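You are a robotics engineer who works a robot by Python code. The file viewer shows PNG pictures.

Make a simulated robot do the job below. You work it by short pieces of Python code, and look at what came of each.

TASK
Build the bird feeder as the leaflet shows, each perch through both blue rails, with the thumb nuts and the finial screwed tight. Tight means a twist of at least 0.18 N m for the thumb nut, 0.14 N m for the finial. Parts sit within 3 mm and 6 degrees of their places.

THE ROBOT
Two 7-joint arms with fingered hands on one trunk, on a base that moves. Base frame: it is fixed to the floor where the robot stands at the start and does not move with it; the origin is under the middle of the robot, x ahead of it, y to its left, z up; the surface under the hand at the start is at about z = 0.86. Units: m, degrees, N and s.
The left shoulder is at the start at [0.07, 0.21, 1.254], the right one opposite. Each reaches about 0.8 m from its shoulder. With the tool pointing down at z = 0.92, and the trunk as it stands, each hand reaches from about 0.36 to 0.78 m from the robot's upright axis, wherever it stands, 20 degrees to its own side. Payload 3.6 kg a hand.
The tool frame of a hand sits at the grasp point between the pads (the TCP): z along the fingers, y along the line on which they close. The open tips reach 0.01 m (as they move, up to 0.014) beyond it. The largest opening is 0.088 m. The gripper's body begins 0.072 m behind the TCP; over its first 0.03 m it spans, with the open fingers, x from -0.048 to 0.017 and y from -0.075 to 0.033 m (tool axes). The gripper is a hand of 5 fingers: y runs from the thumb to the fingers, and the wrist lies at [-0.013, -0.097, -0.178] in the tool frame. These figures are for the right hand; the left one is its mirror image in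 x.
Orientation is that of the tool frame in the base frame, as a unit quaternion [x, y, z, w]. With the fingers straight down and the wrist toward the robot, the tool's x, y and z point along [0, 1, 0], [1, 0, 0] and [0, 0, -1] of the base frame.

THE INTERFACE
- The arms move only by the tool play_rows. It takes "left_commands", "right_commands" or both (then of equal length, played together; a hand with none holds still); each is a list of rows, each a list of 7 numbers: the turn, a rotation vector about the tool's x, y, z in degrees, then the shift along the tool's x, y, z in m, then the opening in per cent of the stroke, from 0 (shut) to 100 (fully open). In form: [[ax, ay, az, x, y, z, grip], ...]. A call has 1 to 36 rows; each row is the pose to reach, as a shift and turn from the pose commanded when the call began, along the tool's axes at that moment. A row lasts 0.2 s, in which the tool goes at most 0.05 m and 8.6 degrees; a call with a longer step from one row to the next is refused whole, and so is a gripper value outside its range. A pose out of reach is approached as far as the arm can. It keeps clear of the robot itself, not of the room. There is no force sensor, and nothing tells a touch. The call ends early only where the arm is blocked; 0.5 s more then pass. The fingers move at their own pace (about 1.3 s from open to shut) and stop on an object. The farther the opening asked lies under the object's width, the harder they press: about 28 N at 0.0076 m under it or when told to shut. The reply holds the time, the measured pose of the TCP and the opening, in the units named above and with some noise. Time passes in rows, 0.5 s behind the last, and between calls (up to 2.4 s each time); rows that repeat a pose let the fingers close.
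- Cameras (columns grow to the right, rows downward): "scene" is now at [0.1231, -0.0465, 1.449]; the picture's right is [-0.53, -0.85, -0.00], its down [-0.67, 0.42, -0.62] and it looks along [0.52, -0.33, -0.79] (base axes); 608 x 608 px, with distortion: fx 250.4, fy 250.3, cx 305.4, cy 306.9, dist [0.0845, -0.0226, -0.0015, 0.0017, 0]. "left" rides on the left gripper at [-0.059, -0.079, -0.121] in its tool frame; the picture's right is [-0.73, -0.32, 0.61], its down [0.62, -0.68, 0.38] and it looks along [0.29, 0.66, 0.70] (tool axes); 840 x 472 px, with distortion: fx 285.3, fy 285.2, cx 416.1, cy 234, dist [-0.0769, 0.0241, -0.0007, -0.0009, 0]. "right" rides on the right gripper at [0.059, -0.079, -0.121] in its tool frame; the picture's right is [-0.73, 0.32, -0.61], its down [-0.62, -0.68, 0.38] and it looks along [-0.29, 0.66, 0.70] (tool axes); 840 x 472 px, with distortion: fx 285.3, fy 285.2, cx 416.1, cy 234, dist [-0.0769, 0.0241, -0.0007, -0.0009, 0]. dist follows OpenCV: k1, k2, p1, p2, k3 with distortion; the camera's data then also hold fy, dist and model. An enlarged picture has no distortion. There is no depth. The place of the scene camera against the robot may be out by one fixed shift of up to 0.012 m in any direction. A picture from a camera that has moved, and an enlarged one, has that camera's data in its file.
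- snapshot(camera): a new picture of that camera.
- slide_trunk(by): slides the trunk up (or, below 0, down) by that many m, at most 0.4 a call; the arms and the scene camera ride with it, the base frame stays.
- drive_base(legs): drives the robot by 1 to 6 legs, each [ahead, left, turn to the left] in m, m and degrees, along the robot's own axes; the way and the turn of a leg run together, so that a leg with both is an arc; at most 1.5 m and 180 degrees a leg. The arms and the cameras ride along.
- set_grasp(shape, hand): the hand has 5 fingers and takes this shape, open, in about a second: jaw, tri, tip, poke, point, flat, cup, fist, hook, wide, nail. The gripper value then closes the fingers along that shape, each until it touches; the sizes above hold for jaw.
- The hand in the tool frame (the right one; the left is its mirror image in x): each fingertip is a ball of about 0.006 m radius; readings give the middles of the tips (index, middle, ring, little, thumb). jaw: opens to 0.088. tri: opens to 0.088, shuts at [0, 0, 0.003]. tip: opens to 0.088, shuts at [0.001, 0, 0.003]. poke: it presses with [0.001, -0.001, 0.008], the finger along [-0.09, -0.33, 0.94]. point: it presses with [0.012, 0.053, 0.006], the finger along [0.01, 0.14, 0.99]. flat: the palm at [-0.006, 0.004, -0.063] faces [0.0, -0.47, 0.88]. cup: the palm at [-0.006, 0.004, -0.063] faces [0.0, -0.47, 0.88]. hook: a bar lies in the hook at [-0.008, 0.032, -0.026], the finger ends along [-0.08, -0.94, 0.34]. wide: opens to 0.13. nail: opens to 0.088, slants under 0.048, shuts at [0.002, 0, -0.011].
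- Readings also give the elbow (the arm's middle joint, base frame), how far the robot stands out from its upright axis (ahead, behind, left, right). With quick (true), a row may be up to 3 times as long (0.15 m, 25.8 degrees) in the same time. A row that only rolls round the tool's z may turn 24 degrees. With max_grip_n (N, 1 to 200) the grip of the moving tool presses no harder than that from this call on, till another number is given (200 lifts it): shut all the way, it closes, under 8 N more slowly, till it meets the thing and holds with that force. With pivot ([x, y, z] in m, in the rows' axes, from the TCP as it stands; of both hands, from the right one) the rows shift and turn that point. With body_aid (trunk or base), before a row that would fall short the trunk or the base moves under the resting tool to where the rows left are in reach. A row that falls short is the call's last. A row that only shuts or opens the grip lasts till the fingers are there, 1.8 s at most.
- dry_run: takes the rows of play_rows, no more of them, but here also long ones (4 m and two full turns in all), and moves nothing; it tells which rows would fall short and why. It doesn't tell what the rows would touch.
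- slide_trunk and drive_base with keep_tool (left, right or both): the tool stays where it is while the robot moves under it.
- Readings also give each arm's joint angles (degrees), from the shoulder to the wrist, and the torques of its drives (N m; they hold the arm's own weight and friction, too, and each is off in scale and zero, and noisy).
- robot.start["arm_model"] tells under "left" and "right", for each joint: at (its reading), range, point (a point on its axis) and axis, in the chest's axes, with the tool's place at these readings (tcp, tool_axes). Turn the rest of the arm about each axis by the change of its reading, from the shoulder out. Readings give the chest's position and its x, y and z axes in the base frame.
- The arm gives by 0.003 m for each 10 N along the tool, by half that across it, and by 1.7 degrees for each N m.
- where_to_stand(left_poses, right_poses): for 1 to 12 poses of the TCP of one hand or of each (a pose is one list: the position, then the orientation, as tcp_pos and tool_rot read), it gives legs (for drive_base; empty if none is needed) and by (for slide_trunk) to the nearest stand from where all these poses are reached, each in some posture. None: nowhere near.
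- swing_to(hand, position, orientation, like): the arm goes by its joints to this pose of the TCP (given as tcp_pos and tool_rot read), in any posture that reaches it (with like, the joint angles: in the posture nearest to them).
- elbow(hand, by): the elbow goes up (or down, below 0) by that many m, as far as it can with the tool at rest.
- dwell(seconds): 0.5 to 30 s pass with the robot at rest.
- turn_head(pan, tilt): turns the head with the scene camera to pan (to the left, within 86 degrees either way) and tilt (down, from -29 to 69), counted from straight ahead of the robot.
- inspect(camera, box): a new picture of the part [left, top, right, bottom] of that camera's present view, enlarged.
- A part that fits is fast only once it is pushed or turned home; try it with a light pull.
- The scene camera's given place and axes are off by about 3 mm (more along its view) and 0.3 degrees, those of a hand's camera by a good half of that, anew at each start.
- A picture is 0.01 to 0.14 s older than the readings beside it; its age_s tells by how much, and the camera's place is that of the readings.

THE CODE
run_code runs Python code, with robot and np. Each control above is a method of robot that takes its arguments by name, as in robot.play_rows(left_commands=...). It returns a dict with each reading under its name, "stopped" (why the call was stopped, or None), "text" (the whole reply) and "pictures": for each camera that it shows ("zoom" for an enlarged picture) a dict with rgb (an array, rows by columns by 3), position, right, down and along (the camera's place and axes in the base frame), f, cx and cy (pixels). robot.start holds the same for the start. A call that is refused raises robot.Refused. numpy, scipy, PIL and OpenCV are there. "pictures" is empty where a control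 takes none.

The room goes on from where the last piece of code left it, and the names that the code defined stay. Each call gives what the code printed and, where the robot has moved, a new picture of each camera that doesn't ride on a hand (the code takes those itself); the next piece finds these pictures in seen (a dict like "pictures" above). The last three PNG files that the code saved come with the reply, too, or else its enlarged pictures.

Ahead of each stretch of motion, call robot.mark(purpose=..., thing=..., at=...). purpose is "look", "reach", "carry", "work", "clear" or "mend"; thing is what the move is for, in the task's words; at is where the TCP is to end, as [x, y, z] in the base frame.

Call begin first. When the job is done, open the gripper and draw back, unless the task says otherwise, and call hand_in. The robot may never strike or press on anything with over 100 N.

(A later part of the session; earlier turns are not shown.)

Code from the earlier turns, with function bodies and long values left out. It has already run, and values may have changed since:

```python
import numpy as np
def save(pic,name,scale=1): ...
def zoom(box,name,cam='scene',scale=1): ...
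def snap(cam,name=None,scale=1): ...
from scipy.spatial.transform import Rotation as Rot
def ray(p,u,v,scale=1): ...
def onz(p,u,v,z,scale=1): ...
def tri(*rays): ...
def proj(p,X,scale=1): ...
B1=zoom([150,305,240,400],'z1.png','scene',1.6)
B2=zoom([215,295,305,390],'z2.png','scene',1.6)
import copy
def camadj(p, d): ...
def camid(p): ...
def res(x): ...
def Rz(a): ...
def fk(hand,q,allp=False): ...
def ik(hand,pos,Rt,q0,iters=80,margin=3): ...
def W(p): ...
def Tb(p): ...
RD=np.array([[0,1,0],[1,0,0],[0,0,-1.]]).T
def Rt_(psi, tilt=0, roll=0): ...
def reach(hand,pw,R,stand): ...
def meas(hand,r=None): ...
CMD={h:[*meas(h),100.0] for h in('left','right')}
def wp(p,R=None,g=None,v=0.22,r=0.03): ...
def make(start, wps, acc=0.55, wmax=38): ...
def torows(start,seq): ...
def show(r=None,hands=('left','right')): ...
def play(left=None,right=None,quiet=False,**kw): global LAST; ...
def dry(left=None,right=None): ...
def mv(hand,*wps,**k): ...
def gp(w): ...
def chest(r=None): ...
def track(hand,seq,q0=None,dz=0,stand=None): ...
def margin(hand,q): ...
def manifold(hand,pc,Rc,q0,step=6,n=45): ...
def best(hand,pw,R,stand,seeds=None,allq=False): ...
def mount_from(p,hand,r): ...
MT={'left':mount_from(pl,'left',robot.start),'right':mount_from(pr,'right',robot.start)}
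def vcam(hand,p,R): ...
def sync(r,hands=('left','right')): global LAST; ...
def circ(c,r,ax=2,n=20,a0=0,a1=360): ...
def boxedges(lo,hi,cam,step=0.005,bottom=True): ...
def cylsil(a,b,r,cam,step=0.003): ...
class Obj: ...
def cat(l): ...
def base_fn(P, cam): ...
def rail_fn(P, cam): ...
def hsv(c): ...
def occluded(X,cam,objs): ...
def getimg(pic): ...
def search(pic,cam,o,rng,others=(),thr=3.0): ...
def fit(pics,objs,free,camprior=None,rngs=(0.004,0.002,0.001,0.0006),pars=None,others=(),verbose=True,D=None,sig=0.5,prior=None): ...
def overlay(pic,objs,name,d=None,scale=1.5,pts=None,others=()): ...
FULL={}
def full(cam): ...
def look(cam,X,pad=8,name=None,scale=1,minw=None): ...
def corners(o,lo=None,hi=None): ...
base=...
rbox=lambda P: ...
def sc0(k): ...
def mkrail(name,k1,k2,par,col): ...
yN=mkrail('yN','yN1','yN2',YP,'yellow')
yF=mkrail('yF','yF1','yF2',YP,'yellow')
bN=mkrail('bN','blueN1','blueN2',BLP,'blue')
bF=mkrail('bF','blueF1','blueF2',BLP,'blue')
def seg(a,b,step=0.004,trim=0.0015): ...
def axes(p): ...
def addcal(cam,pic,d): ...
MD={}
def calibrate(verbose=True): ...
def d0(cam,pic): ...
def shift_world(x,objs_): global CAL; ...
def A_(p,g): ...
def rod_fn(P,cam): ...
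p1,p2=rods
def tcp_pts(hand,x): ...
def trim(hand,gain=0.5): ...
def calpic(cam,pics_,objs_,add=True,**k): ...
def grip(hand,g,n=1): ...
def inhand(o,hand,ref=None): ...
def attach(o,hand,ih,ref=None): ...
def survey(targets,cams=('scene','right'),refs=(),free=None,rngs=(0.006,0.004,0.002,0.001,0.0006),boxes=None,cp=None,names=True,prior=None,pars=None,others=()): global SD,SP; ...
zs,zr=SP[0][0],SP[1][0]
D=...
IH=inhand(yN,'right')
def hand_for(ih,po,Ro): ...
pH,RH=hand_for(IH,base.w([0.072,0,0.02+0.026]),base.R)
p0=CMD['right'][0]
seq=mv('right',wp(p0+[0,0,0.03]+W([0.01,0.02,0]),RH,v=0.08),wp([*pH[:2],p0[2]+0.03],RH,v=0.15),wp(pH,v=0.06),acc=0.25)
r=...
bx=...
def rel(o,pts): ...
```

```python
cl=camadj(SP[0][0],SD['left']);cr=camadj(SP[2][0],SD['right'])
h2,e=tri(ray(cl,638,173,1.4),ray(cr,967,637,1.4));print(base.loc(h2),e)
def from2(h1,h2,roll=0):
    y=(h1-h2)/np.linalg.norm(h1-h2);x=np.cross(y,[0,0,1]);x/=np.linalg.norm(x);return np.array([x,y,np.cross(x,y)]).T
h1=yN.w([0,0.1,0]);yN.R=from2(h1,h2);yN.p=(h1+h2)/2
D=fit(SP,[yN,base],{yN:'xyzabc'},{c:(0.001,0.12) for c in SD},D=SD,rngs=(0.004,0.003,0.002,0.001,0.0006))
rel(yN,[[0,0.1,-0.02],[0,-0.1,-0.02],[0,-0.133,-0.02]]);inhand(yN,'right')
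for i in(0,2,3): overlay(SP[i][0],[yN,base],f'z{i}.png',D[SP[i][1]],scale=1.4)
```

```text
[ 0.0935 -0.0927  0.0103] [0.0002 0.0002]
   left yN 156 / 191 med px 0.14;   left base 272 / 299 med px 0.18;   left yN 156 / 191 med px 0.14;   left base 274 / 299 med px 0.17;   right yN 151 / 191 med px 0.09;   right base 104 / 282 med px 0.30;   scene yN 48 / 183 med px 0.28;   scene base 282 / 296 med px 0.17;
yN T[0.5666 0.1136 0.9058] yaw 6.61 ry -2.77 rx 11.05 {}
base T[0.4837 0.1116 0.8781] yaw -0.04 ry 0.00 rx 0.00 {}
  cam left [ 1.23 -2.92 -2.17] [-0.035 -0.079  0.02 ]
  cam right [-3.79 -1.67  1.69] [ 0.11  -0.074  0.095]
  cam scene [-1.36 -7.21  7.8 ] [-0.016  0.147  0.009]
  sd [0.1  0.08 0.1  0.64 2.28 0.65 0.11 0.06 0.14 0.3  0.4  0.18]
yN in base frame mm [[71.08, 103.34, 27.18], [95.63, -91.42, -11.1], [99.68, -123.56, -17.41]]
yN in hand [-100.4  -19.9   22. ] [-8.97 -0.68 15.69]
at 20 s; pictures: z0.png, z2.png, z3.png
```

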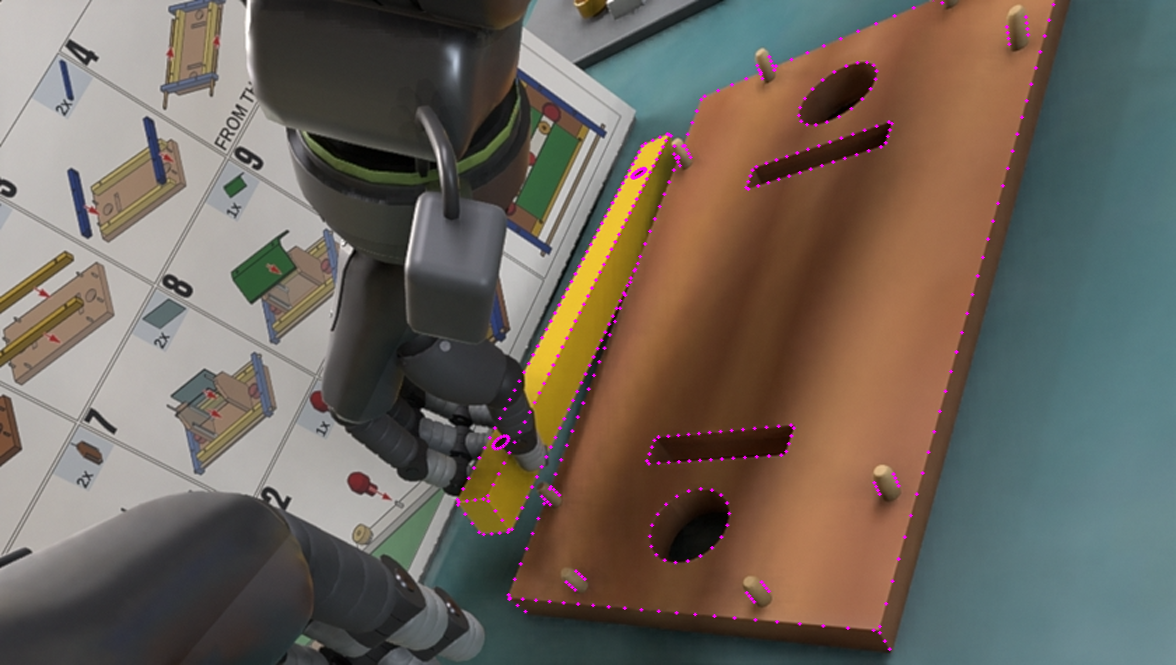

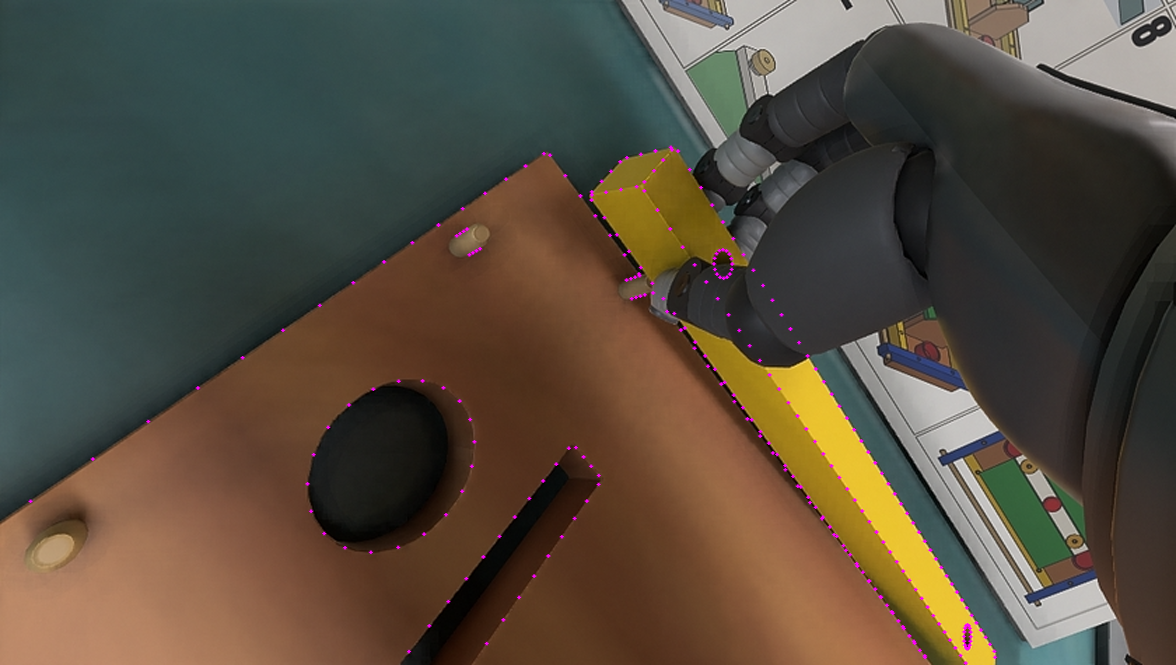

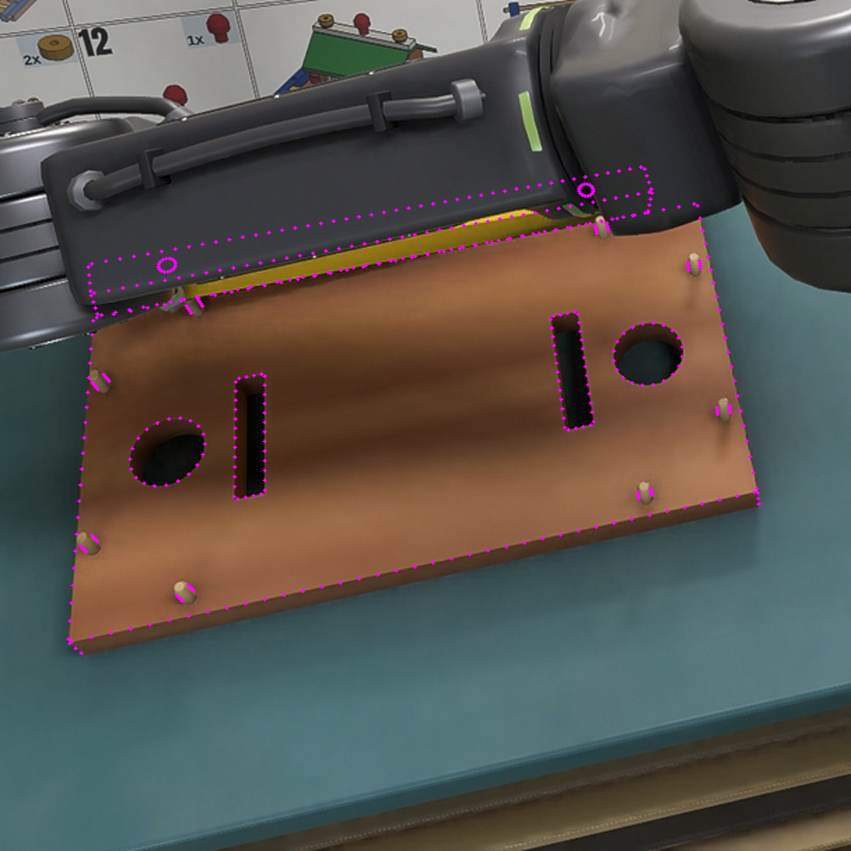

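```python
b0=copy.copy(base)
D=fit(SP,[yN,base],{yN:'xyzabc',base:'xyc'},{'scene':(0.0004,0.04),'left':(0.001,0.12),'right':(0.001,0.12)},D={c:d0(c,[p for p,g in SP if g==c][0]) for c in SD},rngs=(0.002,0.001,0.0006))
print('leaflet edge',[base.loc(onz(A_(B1,'s0'),*uv,0.862,1.6)) for uv in[(0,118),(880,2)]],base.loc(onz(A_(B2,'s0'),775,42,0.862,1.6)))
IH=inhand(yN,'right')
def Rb(yaw=0,ry=0,rx=0): return base.R@Rot.from_euler('ZYX',[yaw,ry,rx],degrees=True).as_matrix()
def via(ih,pt_local,pt_base,R): return hand_for(ih,base.w(pt_base)-R@np.array(pt_local),R)
hl=[0,0.1,-0.02]
ws=[wp(*via(IH,hl,[0.068,0.103,0.036],Rb(4,-1,-5)),v=0.1,r=0.01),wp(*via(IH,hl,[0.018,0.1,0.03],Rb(0,0,-4)),v=0.15,r=0.015),wp(*via(IH,hl,[0.015,0.1,0.0005],Rb(0,0,0)),v=0.06)]
seq=mv('right',*ws);print(len(seq));r=dry(right=seq)
```

```text
left yN 156 / 191 med px 0.13;   left base 272 / 299 med px 0.17;   left yN 157 / 191 med px 0.13;   left base 273 / 299 med px 0.17;   right yN 150 / 191 med px 0.08;   right base 104 / 282 med px 0.31;   scene yN 48 / 183 med px 0.20;   scene base 281 / 296 med px 0.17;
yN T[0.567  0.1135 0.9056] yaw 6.55 ry -2.77 rx 11.06 {}
base T[0.4841 0.1116 0.8781] yaw -0.10 ry 0.00 rx 0.00 {}
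  cam scene [-1.56 -7.11  7.65] [-0.006  0.11  -0.027]
  cam left [ 2.16 -2.66 -1.95] [-0.043 -0.002 -0.044]
  cam right [-3.42 -1.78  1.67] [ 0.16  -0.115  0.062]
  sd [0.19 0.18 0.1  0.64 2.28 0.69 0.16 0.16 0.32 0.12 0.12 0.11]
leaflet edge [array([ 0.1672,  0.2221, -0.0161]), array([ 0.1538, -0.0221, -0.0161])] [ 0.1416 -0.1838 -0.0161]
yN in hand [-100.6  -19.5   22.2] [-9.03 -0.68 15.7 ]
8
every row is in reach
right fingertips at the last pose, as now bent (base frame): [[0.554, 0.045, 0.886], [0.55, 0.03, 0.892], [0.547, 0.018, 0.898], [0.545, 0.01, 0.91], [0.531, 0.044, 0.889]]
at 20 s; pictures: scene
```

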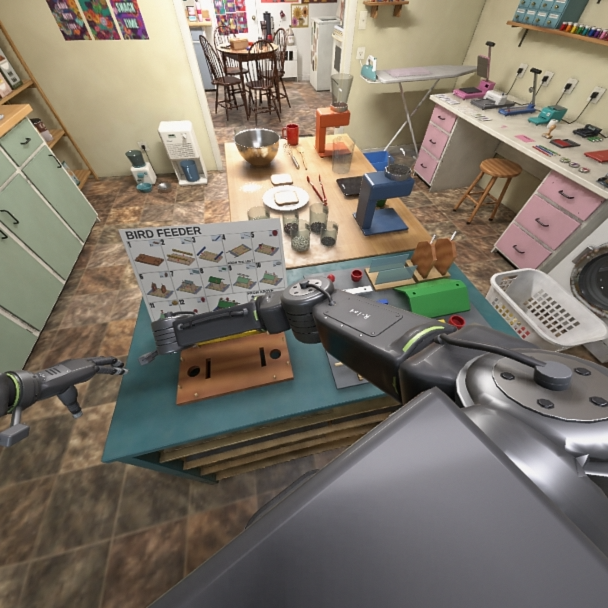

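```python
robot.mark(purpose='mend',thing='yellow rail',at=seq[-1][0].tolist())
r=play(right=seq);print(r['right_fingertips'])
attach(yN,'right',IH)
bx={'scene':[corners(base)],'left':[corners(base)],'right':[np.vstack([corners(yN),base.w([[0,0.14,0],[-0.04,0.14,0]])])]}
survey([yN],cams=('left','right','scene'),refs=[base],boxes=bx,rngs=(0.008,0.006,0.004,0.003,0.002,0.001,0.0006),cp={c:(0.001,0.12) for c in bx})
rel(yN,[[0,0.1,-0.02],[0,-0.1,-0.02]]);
```

```text
t 21.9 stopped: None
  right T [0.5036 0.216  0.8952] err mm [ 0.6 -0.1  3. ] deg [-0.67 -0.16  0.52] open 0.006 q [63.3, -6.9, -102.6, 54.5, 34.8, -77.9, 83.4] tq [11.41, -3.12, 1.92, 0.48, 0.63, 0.14, 0.57]
[[0.0056, 0.0077, 0.0023], [-0.0113, 0.0104, 0.0036], [-0.0233, 0.0108, -0.0018], [-0.0348, 0.006, -0.0105], [-0.0036, -0.0143, 0.003]]
   left yN 5 / 130 med px 0.25;   left base 178 / 299 med px 0.20;   right yN 12 / 85 med px 0.45;   right base 96 / 296 med px 0.25;   scene yN 23 / 187 med px 0.60;   scene base 157 / 296 med px 0.20;
yN T[0.4745 0.1256 0.951 ] yaw -38.06 ry 37.92 rx -34.96 {}
base T[0.4841 0.1116 0.8781] yaw -0.10 ry 0.00 rx 0.00 {}
  cam scene [-0.97 -6.84  7.29] [-0.064  0.085  0.098]
  cam left [ 2.31 -3.18 -2.09] [-0.067  0.118  0.172]
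  cam right [-1.92 -1.19  1.82] [ 0.108 -0.155  0.308]
  sd [ 1.37  1.49  2.08 20.15  8.19 12.28  0.26  0.28  0.22  0.38  0.38  0.36]
yN in base frame mm [[-1.99, 97.43, 14.74], [-47.28, -75.13, 105.14]]
at 22 s; pictures: scene, z1.png, z2.png, z3.png
```

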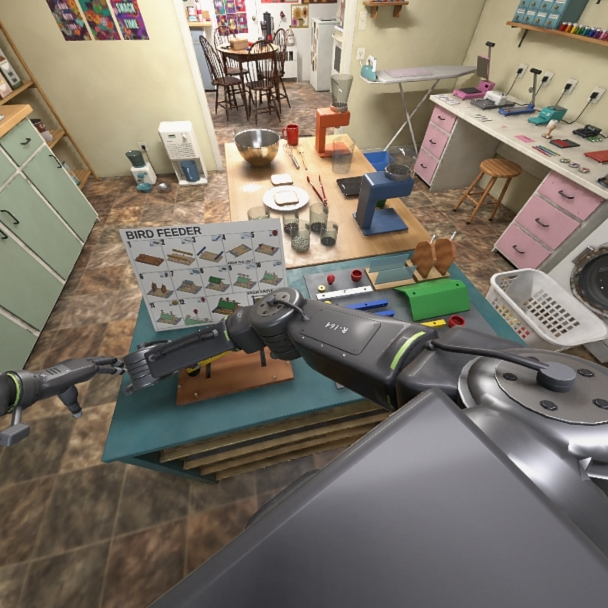

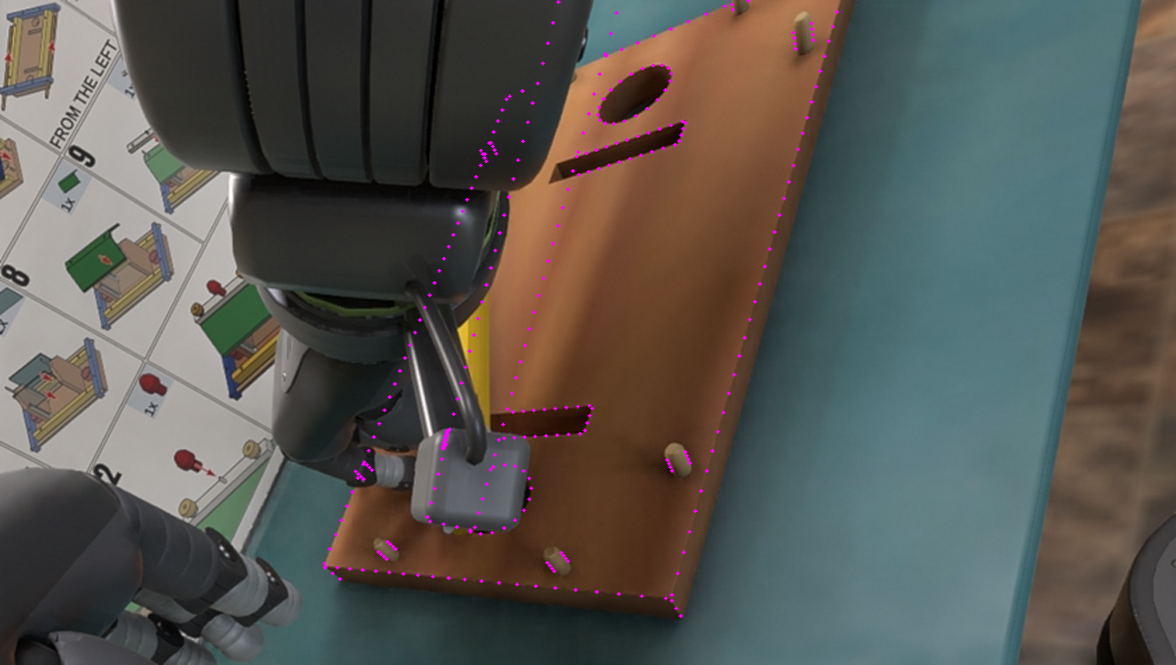

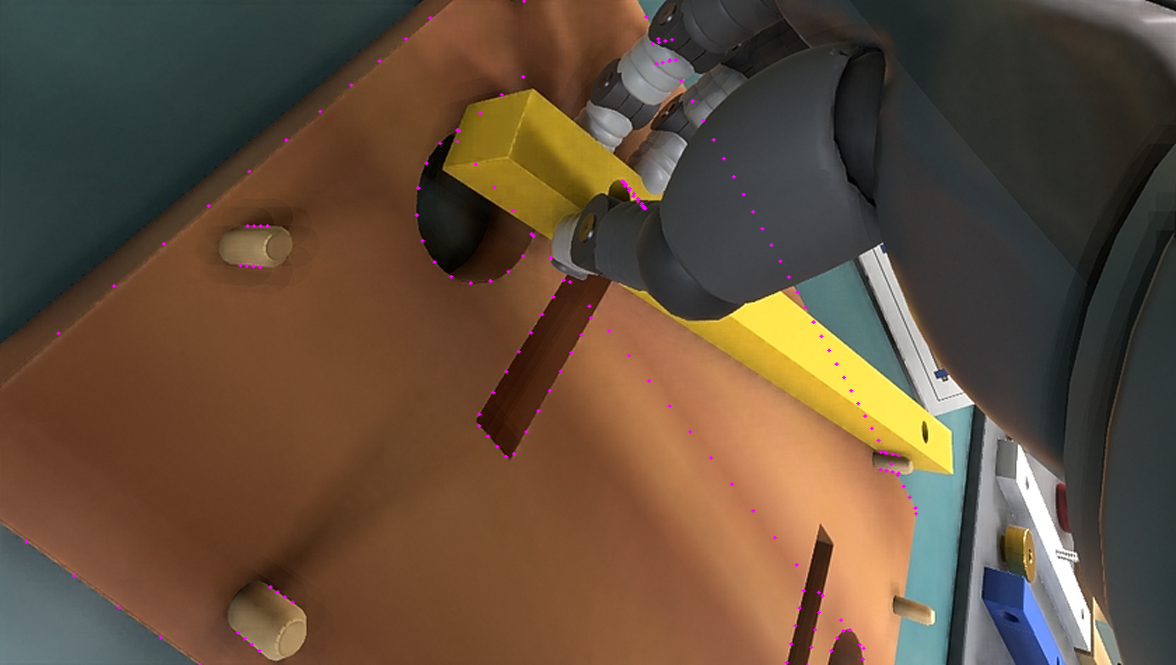

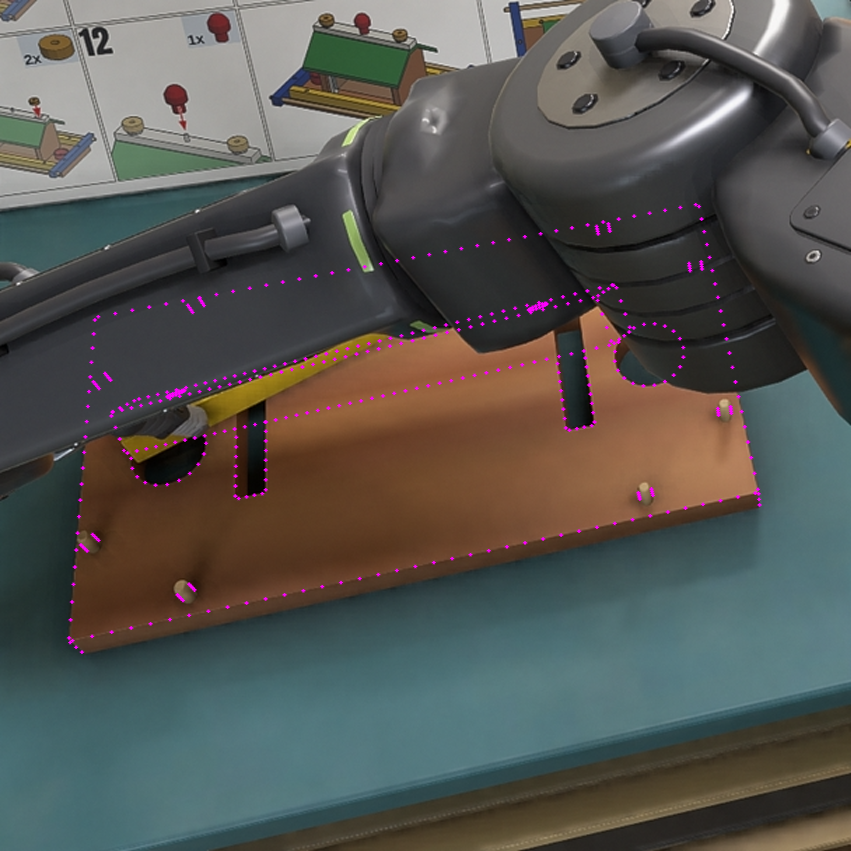

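```python
cr=camadj(SP[1][0],d0('right',SP[1][0]))
h1=onz(cr,624,190,0.8981,1.4);h2=onz(cr,925,432,0.8981,1.4);print(base.loc(h1),base.loc(h2),np.linalg.norm(h1-h2))
yN.R=from2(h1,h2);yN.p=h1-yN.R[:,1]*0.1
D=fit(SP,[yN,base],{yN:'xyzabc'},{c:(0.001,0.12) for c in SD},D=SD,rngs=(0.004,0.003,0.002,0.001,0.0006))
rel(yN,[[0,0.1,-0.02],[0,-0.1,-0.02]])
yaw=np.degrees(np.arctan2(yN.R[1,0],yN.R[0,0]));Rg=Rz(yaw)@RD
p0,R0=CMD['right'][:2]
seq=[(p0+[0,0,0.002],R0,gp(0.022)),(p0+[0,0,0.003],R0,gp(0.032)),(p0+[0,0,0.003],R0,gp(0.034))]
seq+=make(seq[-1],[wp(p0+[0,0,0.04],v=0.1,r=0.02),wp(yN.p+[0,0,0.035],Rg)])
r=dry(right=seq)
robot.mark(purpose='mend',thing='yellow rail',at=seq[-1][0].tolist())
r=play(right=seq)
r=robot.set_grasp(shape='tri',hand='right');LAST=r;CMD['right'][2]=100.0;show(r,['right']);print(r['right_fingertips'])
bx={'scene':[corners(base)],'left':[corners(base)],'right':[np.vstack([corners(yN),base.w([[0,0.14,0],[-0.04,0.14,0]])])]}
survey([yN],cams=('left','right','scene'),refs=[base],boxes=bx,rngs=(0.006,0.004,0.003,0.002,0.001,0.0006),cp={c:(0.001,0.12) for c in bx})
rel(yN,[[0,0.1,-0.02],[0,-0.1,-0.02]]);
```

```text
[0.0172 0.0954 0.02  ] [ 0.0818 -0.0969  0.02  ] 0.2027696570624682
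   left yN 21 / 191 med px 0.13;   left base 191 / 299 med px 0.20;   right yN 154 / 191 med px 0.12;   right base 121 / 296 med px 0.21;   scene yN 33 / 183 med px 0.32;   scene base 167 / 296 med px 0.19;
yN T[0.5333 0.114  0.8983] yaw 19.25 ry 3.47 rx -0.12 {}
base T[0.4841 0.1116 0.8781] yaw -0.10 ry 0.00 rx 0.00 {}
  cam left [ 2.13 -3.21 -1.95] [-0.05   0.101  0.192]
  cam right [-1.96 -1.21  1.89] [ 0.124 -0.158  0.325]
  cam scene [-0.73 -6.76  7.14] [-0.073  0.097  0.109]
  sd [0.1  0.1  0.11 1.11 2.33 0.45 0.15 0.1  0.19 0.41 0.53 0.3 ]
yN in base frame mm [[14.93, 96.39, 0.05], [81.22, -92.3, 0.45]]
every row is in reach
right fingertips at the last pose, as now bent (base frame): [[0.547, -0.061, 0.93], [0.55, -0.076, 0.929], [0.551, -0.088, 0.934], [0.546, -0.1, 0.942], [0.526, -0.068, 0.929]]
t 24.8 stopped: None
  right T [0.5307 0.1134 0.9336] err mm [-2.6 -0.6  0.3] deg [-0.05  0.15  0.15] open 0.0352 q [71.8, 26.9, -107.4, 94.2, 29.3, -61.6, 92.0] tq [18.03, 0.76, 4.14, 1.15, -0.31, 0.05, -0.05]
t 25.7 stopped: None
  right T [0.5306 0.1135 0.9336] err mm [-2.7 -0.5  0.3] deg [-0.05  0.15  0.15] open 0.0867 q [71.8, 27.0, -107.4, 94.2, 29.4, -61.6, 92.0] tq [18.96, -0.21, 3.88, 0.97, -0.31, -0.01, 0.0]
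[[0.0072, 0.049, 0.0032], [-0.007, 0.0483, 0.0027], [-0.0206, -0.0042, -0.0429], [-0.031, -0.007, -0.0484], [0.0001, -0.0498, 0.0012]]
   left yN 179 / 191 med px 0.16;   left base 244 / 299 med px 0.19;   right yN 161 / 183 med px 0.14;   right base 118 / 290 med px 0.13;   scene yN 158 / 183 med px 0.10;   scene base 251 / 296 med px 0.17;
yN T[0.5313 0.1145 0.8982] yaw 19.41 ry -0.34 rx -0.04 {}
base T[0.4841 0.1116 0.8781] yaw -0.10 ry 0.00 rx 0.00 {}
  cam scene [-1.12 -7.25  7.82] [-0.061  0.095  0.151]
  cam left [ 1.61 -2.88 -2.19] [-0.082  0.017  0.207]
  cam right [-1.7  -2.86  3.11] [ 0.135 -0.143  0.179]
  sd [0.04 0.04 0.06 0.85 1.77 0.36 0.23 0.27 0.19 0.34 0.36 0.26]
yN in base frame mm [[14.0, 97.28, -0.01], [80.76, -91.25, 0.12]]
at 26 s; pictures: scene, z1.png, z2.png, z3.png
```

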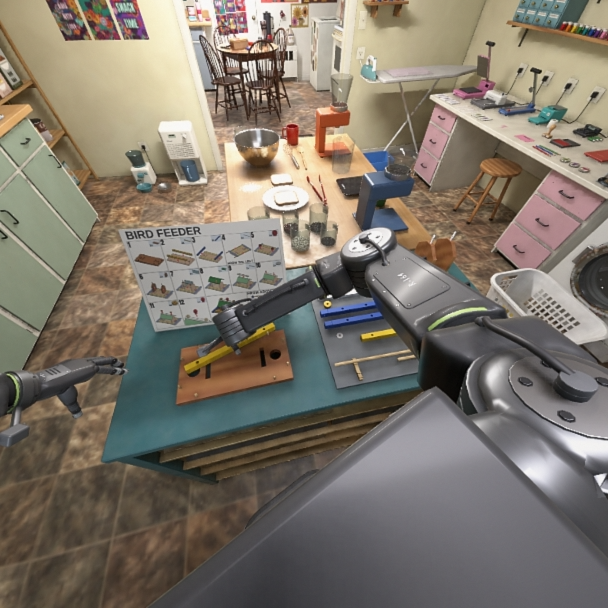

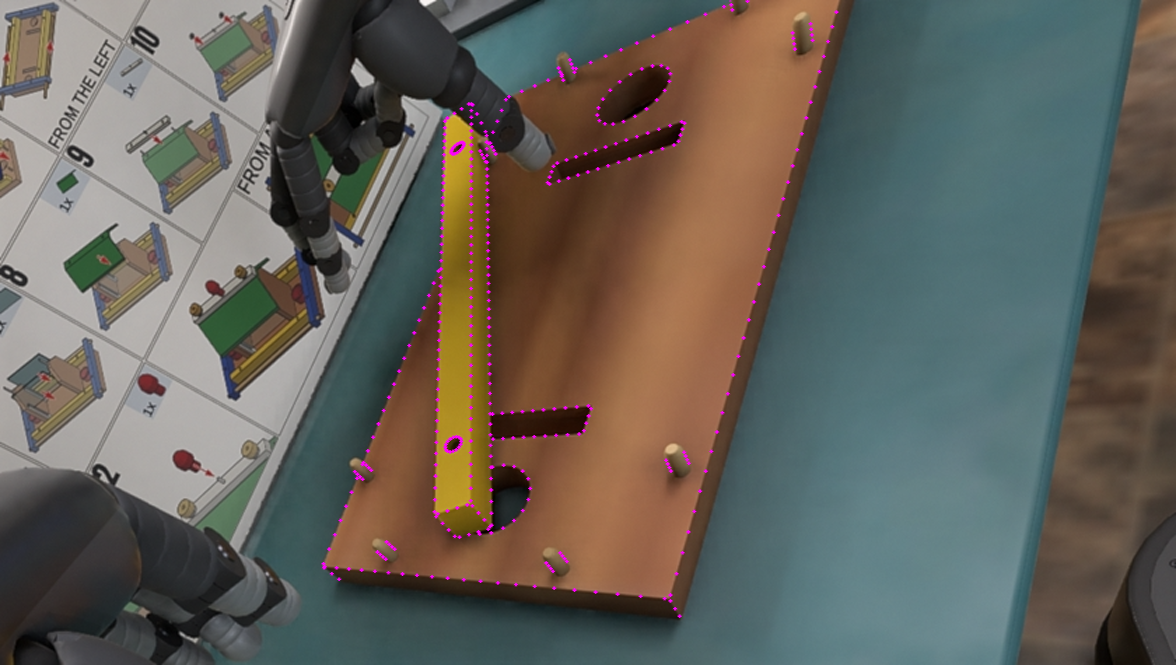

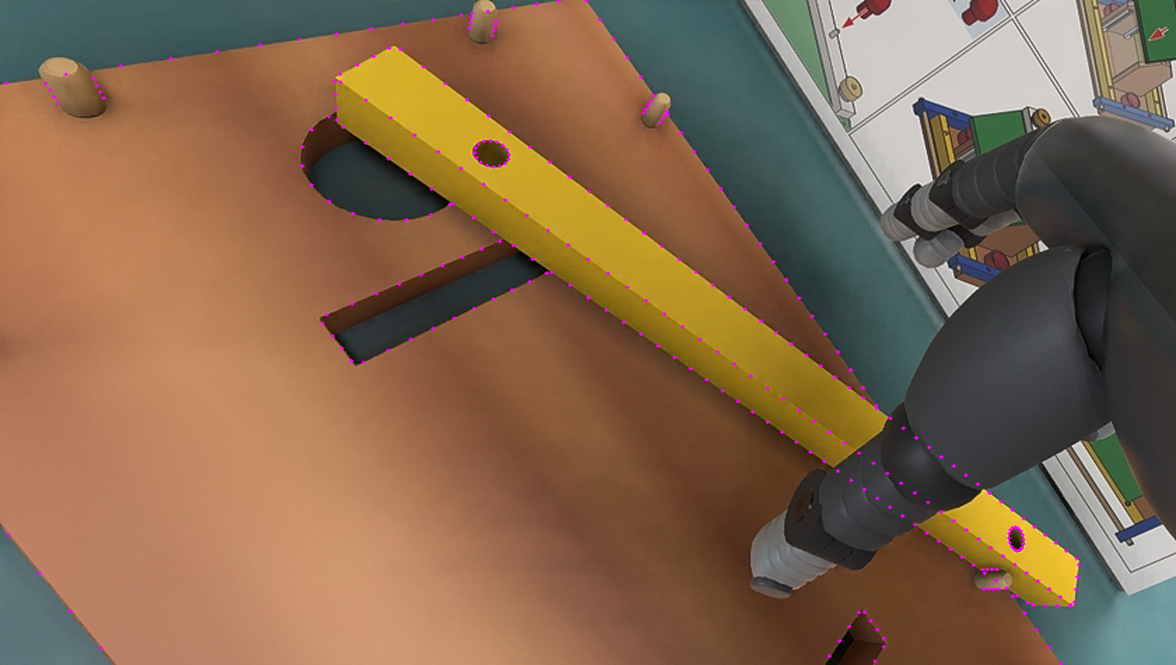

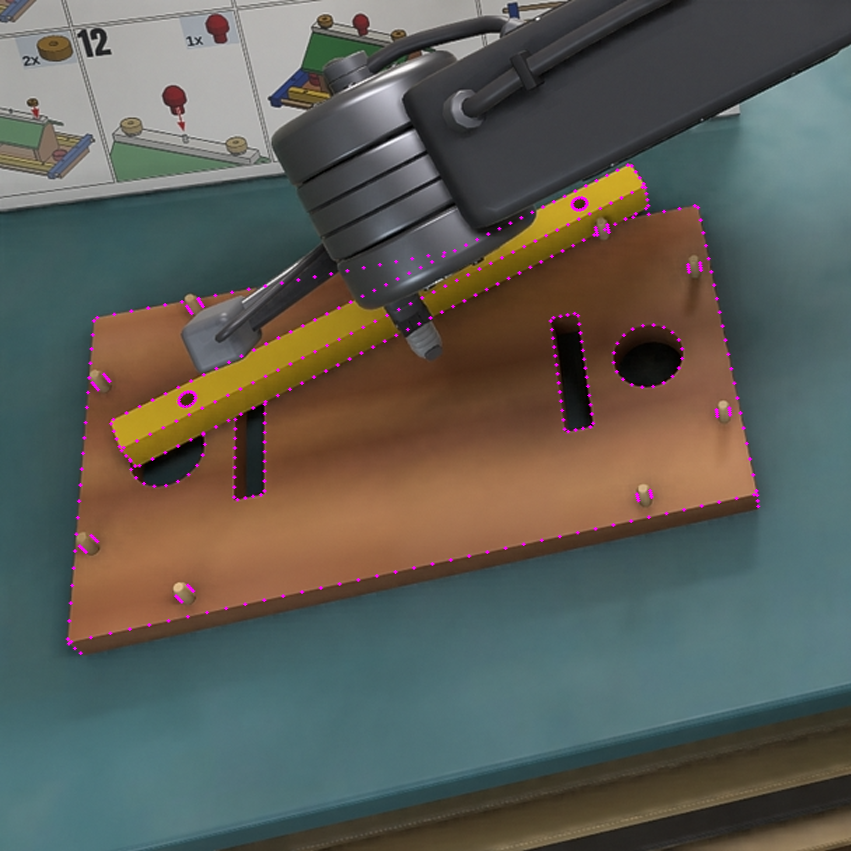

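```python
print(mount_from(FULL['right'],'right',LAST),mount_from(FULL['left'],'left',LAST))
def refit_base(pics_=None,extra=(),free='xyc'):
    pics_=pics_ or SP
    D={c:d0(c,[p for p,g in pics_ if g==c][0]) for c in set(g for p,g in pics_)}
    return fit(pics_,[base]+list(extra),{base:free,**{o:'xyzabc' for o in extra}},{c:((0.0004,0.04) if c=='scene' else (0.001,0.12)) for c in D},D=D,rngs=(0.002,0.001,0.0006))
SD=refit_base(extra=[yN])
def truetool(hand,pic,d):
    q=camadj(pic,d);A=axes(q)@Rot.from_rotvec(MD[hand][3:]).as_matrix().T;p=q['position']-A@MD[hand][:3]
    R=A@MT[hand][1].T;R=Rot.from_matrix(R).as_matrix();return p-R@MT[hand][0],R
def cmp(hand):
    pic=[p for p,g in SP if g==hand][0];p,R=truetool(hand,pic,SD[hand])
    for nm,(p2,R2_) in(('cmd',CMD[hand][:2]),('read',meas(hand))):
        print(hand,'vision -',nm,(Tb(p-p2)*1000).round(2),np.degrees(Tb(Rot.from_matrix(R@R2_.T).as_rotvec())).round(2))
    return p,R
cmp('right');cmp('left');
```

```text
(array([ 0.0597, -0.0806, -0.1192]), array([[-0.7255, -0.6249, -0.2884],
       [ 0.3242, -0.6798,  0.6577],
       [-0.607 ,  0.3836,  0.6959]])) (array([-0.0579, -0.0789, -0.1207]), array([[-0.7266,  0.6231,  0.2894],
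       [-0.3238, -0.6821,  0.6558],
       [ 0.606 ,  0.3828,  0.6973]]))
   left base 244 / 299 med px 0.20;   left yN 179 / 191 med px 0.17;   right base 118 / 290 med px 0.12;   right yN 161 / 183 med px 0.14;   scene base 252 / 296 med px 0.14;   scene yN 158 / 183 med px 0.10;
base T[0.4835 0.1115 0.8781] yaw -0.31 ry 0.00 rx 0.00 {}
yN T[0.5308 0.1143 0.8981] yaw 19.21 ry -0.34 rx -0.02 {}
  cam left [ 2.03 -2.39 -2.  ] [-0.069  0.053  0.   ]
  cam right [-2.22 -2.77  3.04] [ 0.14  -0.151 -0.021]
  cam scene [-1.69 -7.05  7.7 ] [ 0.005  0.123 -0.016]
  sd [0.16 0.16 0.31 0.16 0.17 0.06 0.84 1.78 0.43 0.19 0.18 0.17]
right vision - cmd [-3.47 -1.93  0.42] [0.01 0.14 0.21]
right vision - read [-0.76 -1.38  0.15] [ 0.07 -0.01  0.06]
left vision - cmd [-0.12 -0.79  1.57] [-0.27 -0.06  0.33]
left vision - read [ 0.12 -1.38  0.87] [-0.08  0.07  0.09]
at 26 s; pictures: none, as the robot has not moved
```

```python
MTS={'left':[MT['left']],'right':[MT['right']]}
def addmt(hand):
    MTS[hand].append(mount_from(FULL[hand],hand,LAST))
    MT[hand]=(np.mean([m[0] for m in MTS[hand]],0),np.mean([m[1] for m in MTS[hand]],0))
addmt('left');addmt('right')
addcal('right',[p for p,g in SP if g=='right'][0],SD['right'])
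CMD['right'][0]=CMD['right'][0]+W([-0.0027,-0.001,0.0002])
def flat(o): return Rz(np.degrees(np.arctan2(o.R[1,0],o.R[0,0])))
gpnt=yN.w([0,0,-0.0065]);Rg=flat(yN)@RD
robot.mark(purpose='reach',thing='yellow rail',at=gpnt.tolist())
seq=mv('right',wp(gpnt+[0,0,0.02],Rg,gp(0.04),v=0.04),wp(gpnt,Rg,gp(0.028),v=0.04))
seq+=[(gpnt,Rg,0.0)]
r=play(right=seq);print(r['right_fingertips'])
survey([yN],cams=('left','right','scene'),refs=[base],boxes=bx,cp={c:(0.001,0.12) for c in bx});addmt('right');cmp('right')
rel(yN,[[0,0.1,-0.02],[0,-0.1,-0.02]]);IH=inhand(yN,'right')
```

```text
t 29.0 stopped: None
  right T [0.5315 0.1146 0.8917] err mm [0.8 0.4 0.1] deg [-0.05  0.15  0.2 ] open 0.0083 q [66.7, 24.3, -107.6, 87.0, 25.4, -57.6, 92.7] tq [18.48, -0.52, 3.74, 0.92, -0.26, 0.0, 0.04]
[[0.0083, 0.0099, 0.0024], [-0.0078, 0.011, 0.0032], [-0.021, -0.0057, -0.0515], [-0.0297, -0.0066, -0.0562], [-0.0004, -0.0129, 0.002]]
   left yN 120 / 191 med px 0.38;   left base 239 / 299 med px 0.20;   right yN 158 / 183 med px 0.17;   right base 106 / 290 med px 0.18;   scene yN 62 / 183 med px 0.16;   scene base 241 / 296 med px 0.16;
yN T[0.5298 0.1145 0.8985] yaw 22.21 ry 2.07 rx -0.02 {}
base T[0.4835 0.1115 0.8781] yaw -0.31 ry 0.00 rx 0.00 {}
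  cam scene [-1.58 -7.06  7.74] [-0.009  0.128  0.005]
  cam left [ 1.84 -2.61 -2.61] [-0.107  0.003  0.023]
  cam right [-2.57 -2.34  2.8 ] [ 0.164 -0.054  0.034]
  sd [0.05 0.05 0.07 1.03 2.06 0.44 0.24 0.27 0.2  0.36 0.36 0.28]
right vision - cmd [1.   0.54 0.72] [0.02 0.22 0.21]
right vision - read [0.25 0.18 0.64] [0.07 0.07 0.01]
yN in base frame mm [[7.39, 95.34, 0.4], [83.97, -89.42, 0.46]]
yN in hand [ 0.6 -0.8 -6.9] [ 3.    2.07 -0.02]
at 29 s; pictures: scene, z1.png, z2.png, z3.png
```

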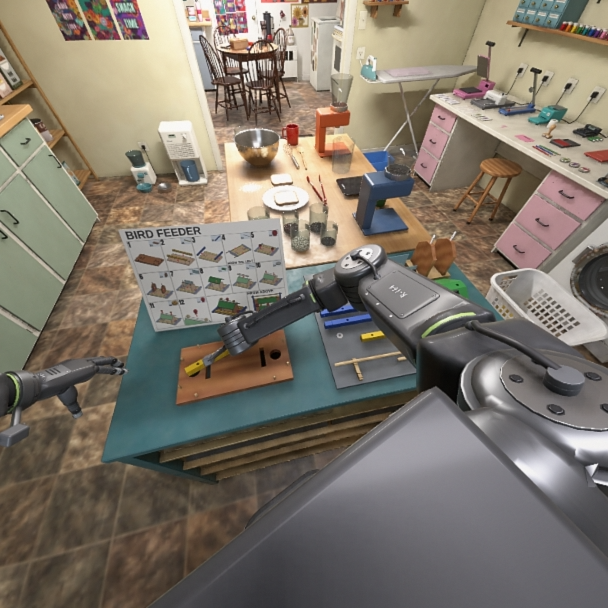

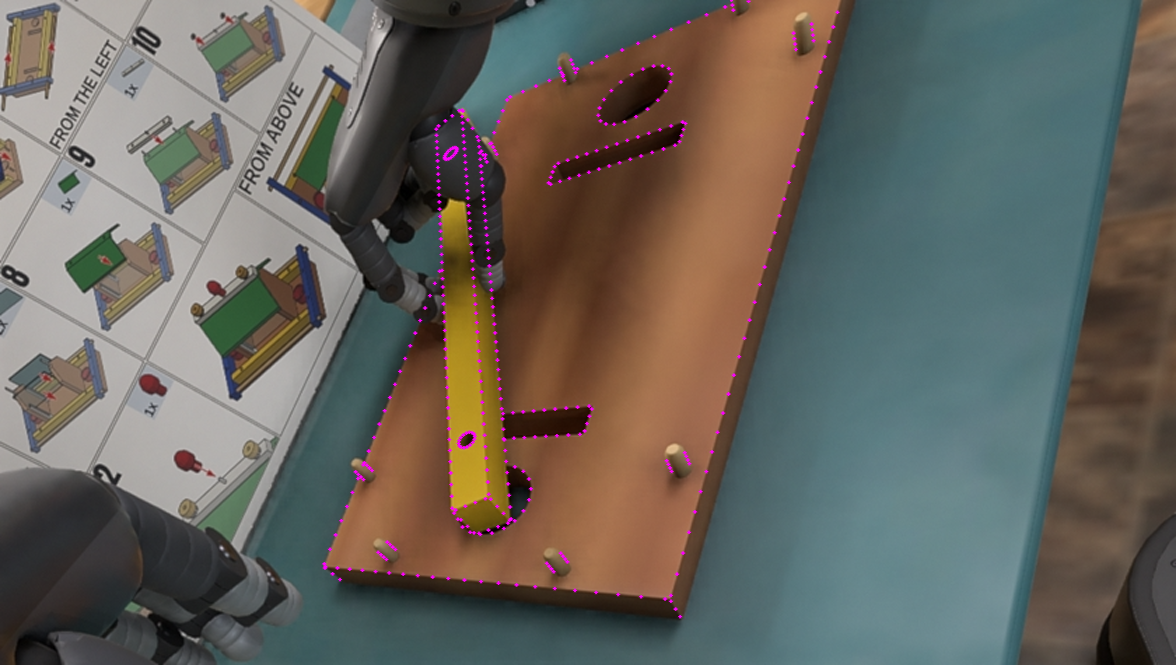

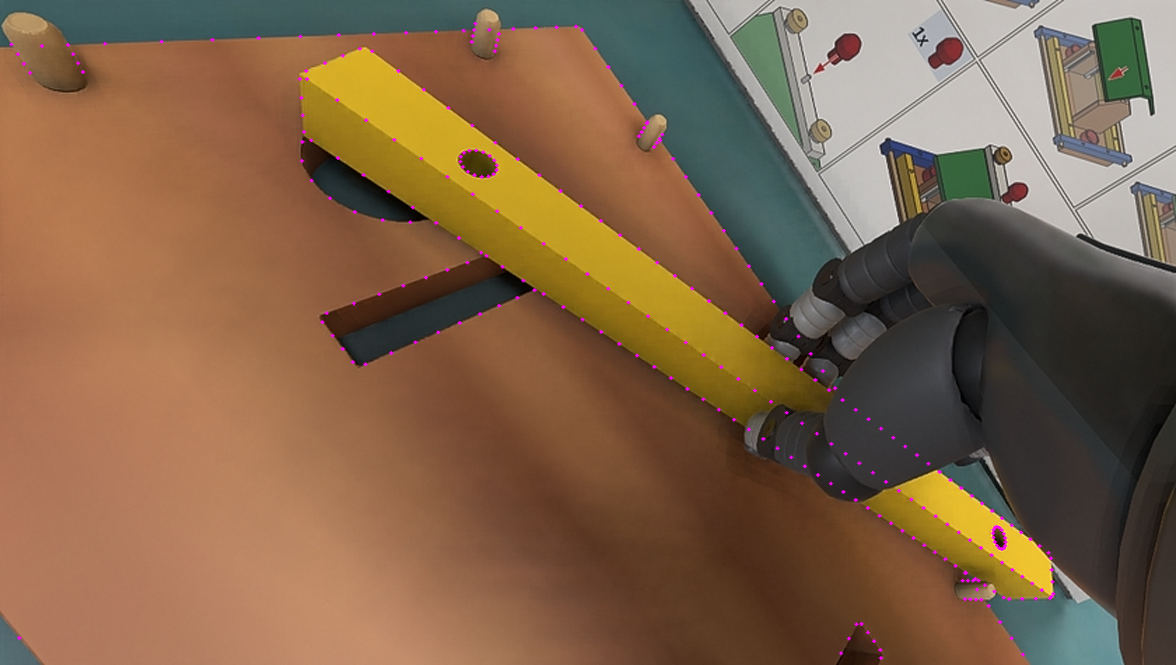

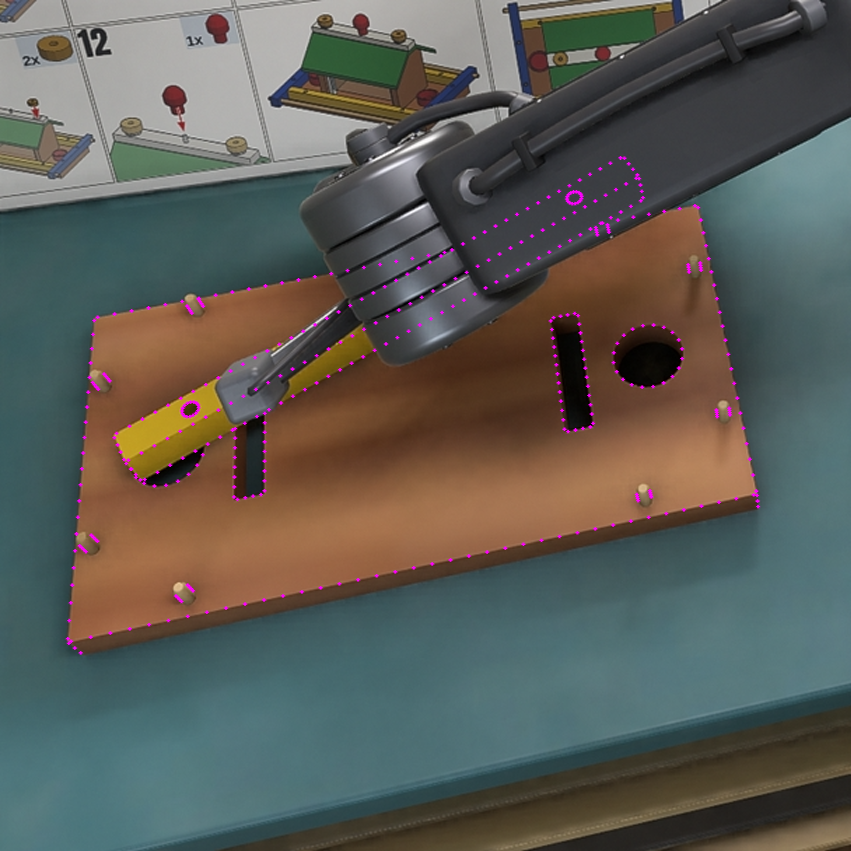

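```python
pH,RH=hand_for(IH,base.w([0.072,0,0.02+0.019]),base.R)
robot.mark(purpose='carry',thing='yellow rail',at=hand_for(IH,base.w([0.072,0,0.02]),base.R)[0].tolist())
p0=CMD['right'][0]
seq=mv('right',wp(p0+[0,0,0.026],v=0.08,r=0.006),wp(pH+[0,0,0.006],RH,v=0.08,r=0.005),wp(pH,v=0.04))
r=play(right=seq);print(r['right_fingertips'])
def hover(o,hand='right',cams=('left','right','scene'),refs=None,pts=None,rngs=(0.004,0.003,0.002,0.001,0.0006),bxs=None,**k):
    global IH
    attach(o,hand,IH)
    bx=bxs or {'scene':[corners(base)],'left':[np.vstack([corners(o),corners(base)])],'right':[corners(o)]}
    survey([o],cams=cams,refs=refs or [base],boxes=bx,rngs=rngs,cp={c:(0.001,0.12) for c in cams},**k)
    if hand in cams: addmt(hand);cmp(hand)
    IH=inhand(o,hand)
    if pts is not None: return rel(o,pts)
YH=[[0,0.1,-0.02],[0,-0.1,-0.02]]
hover(yN,pts=YH);
```

```text
t 31.0 stopped: None
  right T [0.5587 0.111  0.9095] err mm [ 2.2  0.4 -0.7] deg [0.01 0.19 0.05] open 0.0082 q [66.9, 19.7, -103.9, 82.1, 28.5, -72.8, 106.3] tq [19.0, -0.83, 3.63, 0.71, -0.38, -0.12, 0.03]
[[0.0069, 0.0103, 0.0033], [-0.0074, 0.0095, 0.0037], [-0.0216, -0.0045, -0.0546], [-0.0313, -0.0045, -0.0592], [-0.0004, -0.0129, 0.002]]
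   left yN 177 / 191 med px 0.10;   left base 272 / 299 med px 0.20;   right yN 160 / 183 med px 0.08;   right base 72 / 290 med px 0.20;   scene yN 86 / 175 med px 0.08;   scene base 256 / 296 med px 0.13;
yN T[0.5564 0.1091 0.9167] yaw -3.23 ry -0.11 rx -0.48 {}
base T[0.4835 0.1115 0.8781] yaw -0.31 ry 0.00 rx 0.00 {}
  cam left [ 1.7  -2.6  -1.98] [-0.036 -0.008  0.013]
  cam right [-2.72 -1.29  2.61] [ 0.128 -0.221  0.114]
  cam scene [-1.72 -6.97  7.72] [-0.007  0.114 -0.018]
  sd [0.05 0.05 0.06 0.55 2.16 0.48 0.13 0.09 0.17 0.36 0.48 0.25]
right vision - cmd [ 2.4  -0.66  0.18] [-0.05  0.17  0.13]
right vision - read [ 0.2  -1.06  0.91] [-0.05 -0.02  0.08]
yN in hand [-1.5  0.2 -6.5] [ 0.08  1.96 -0.6 ]
yN in base frame mm [[78.07, 97.63, 17.77], [67.87, -102.11, 19.45]]
at 31 s; pictures: scene, z1.png, z2.png, z3.png
```

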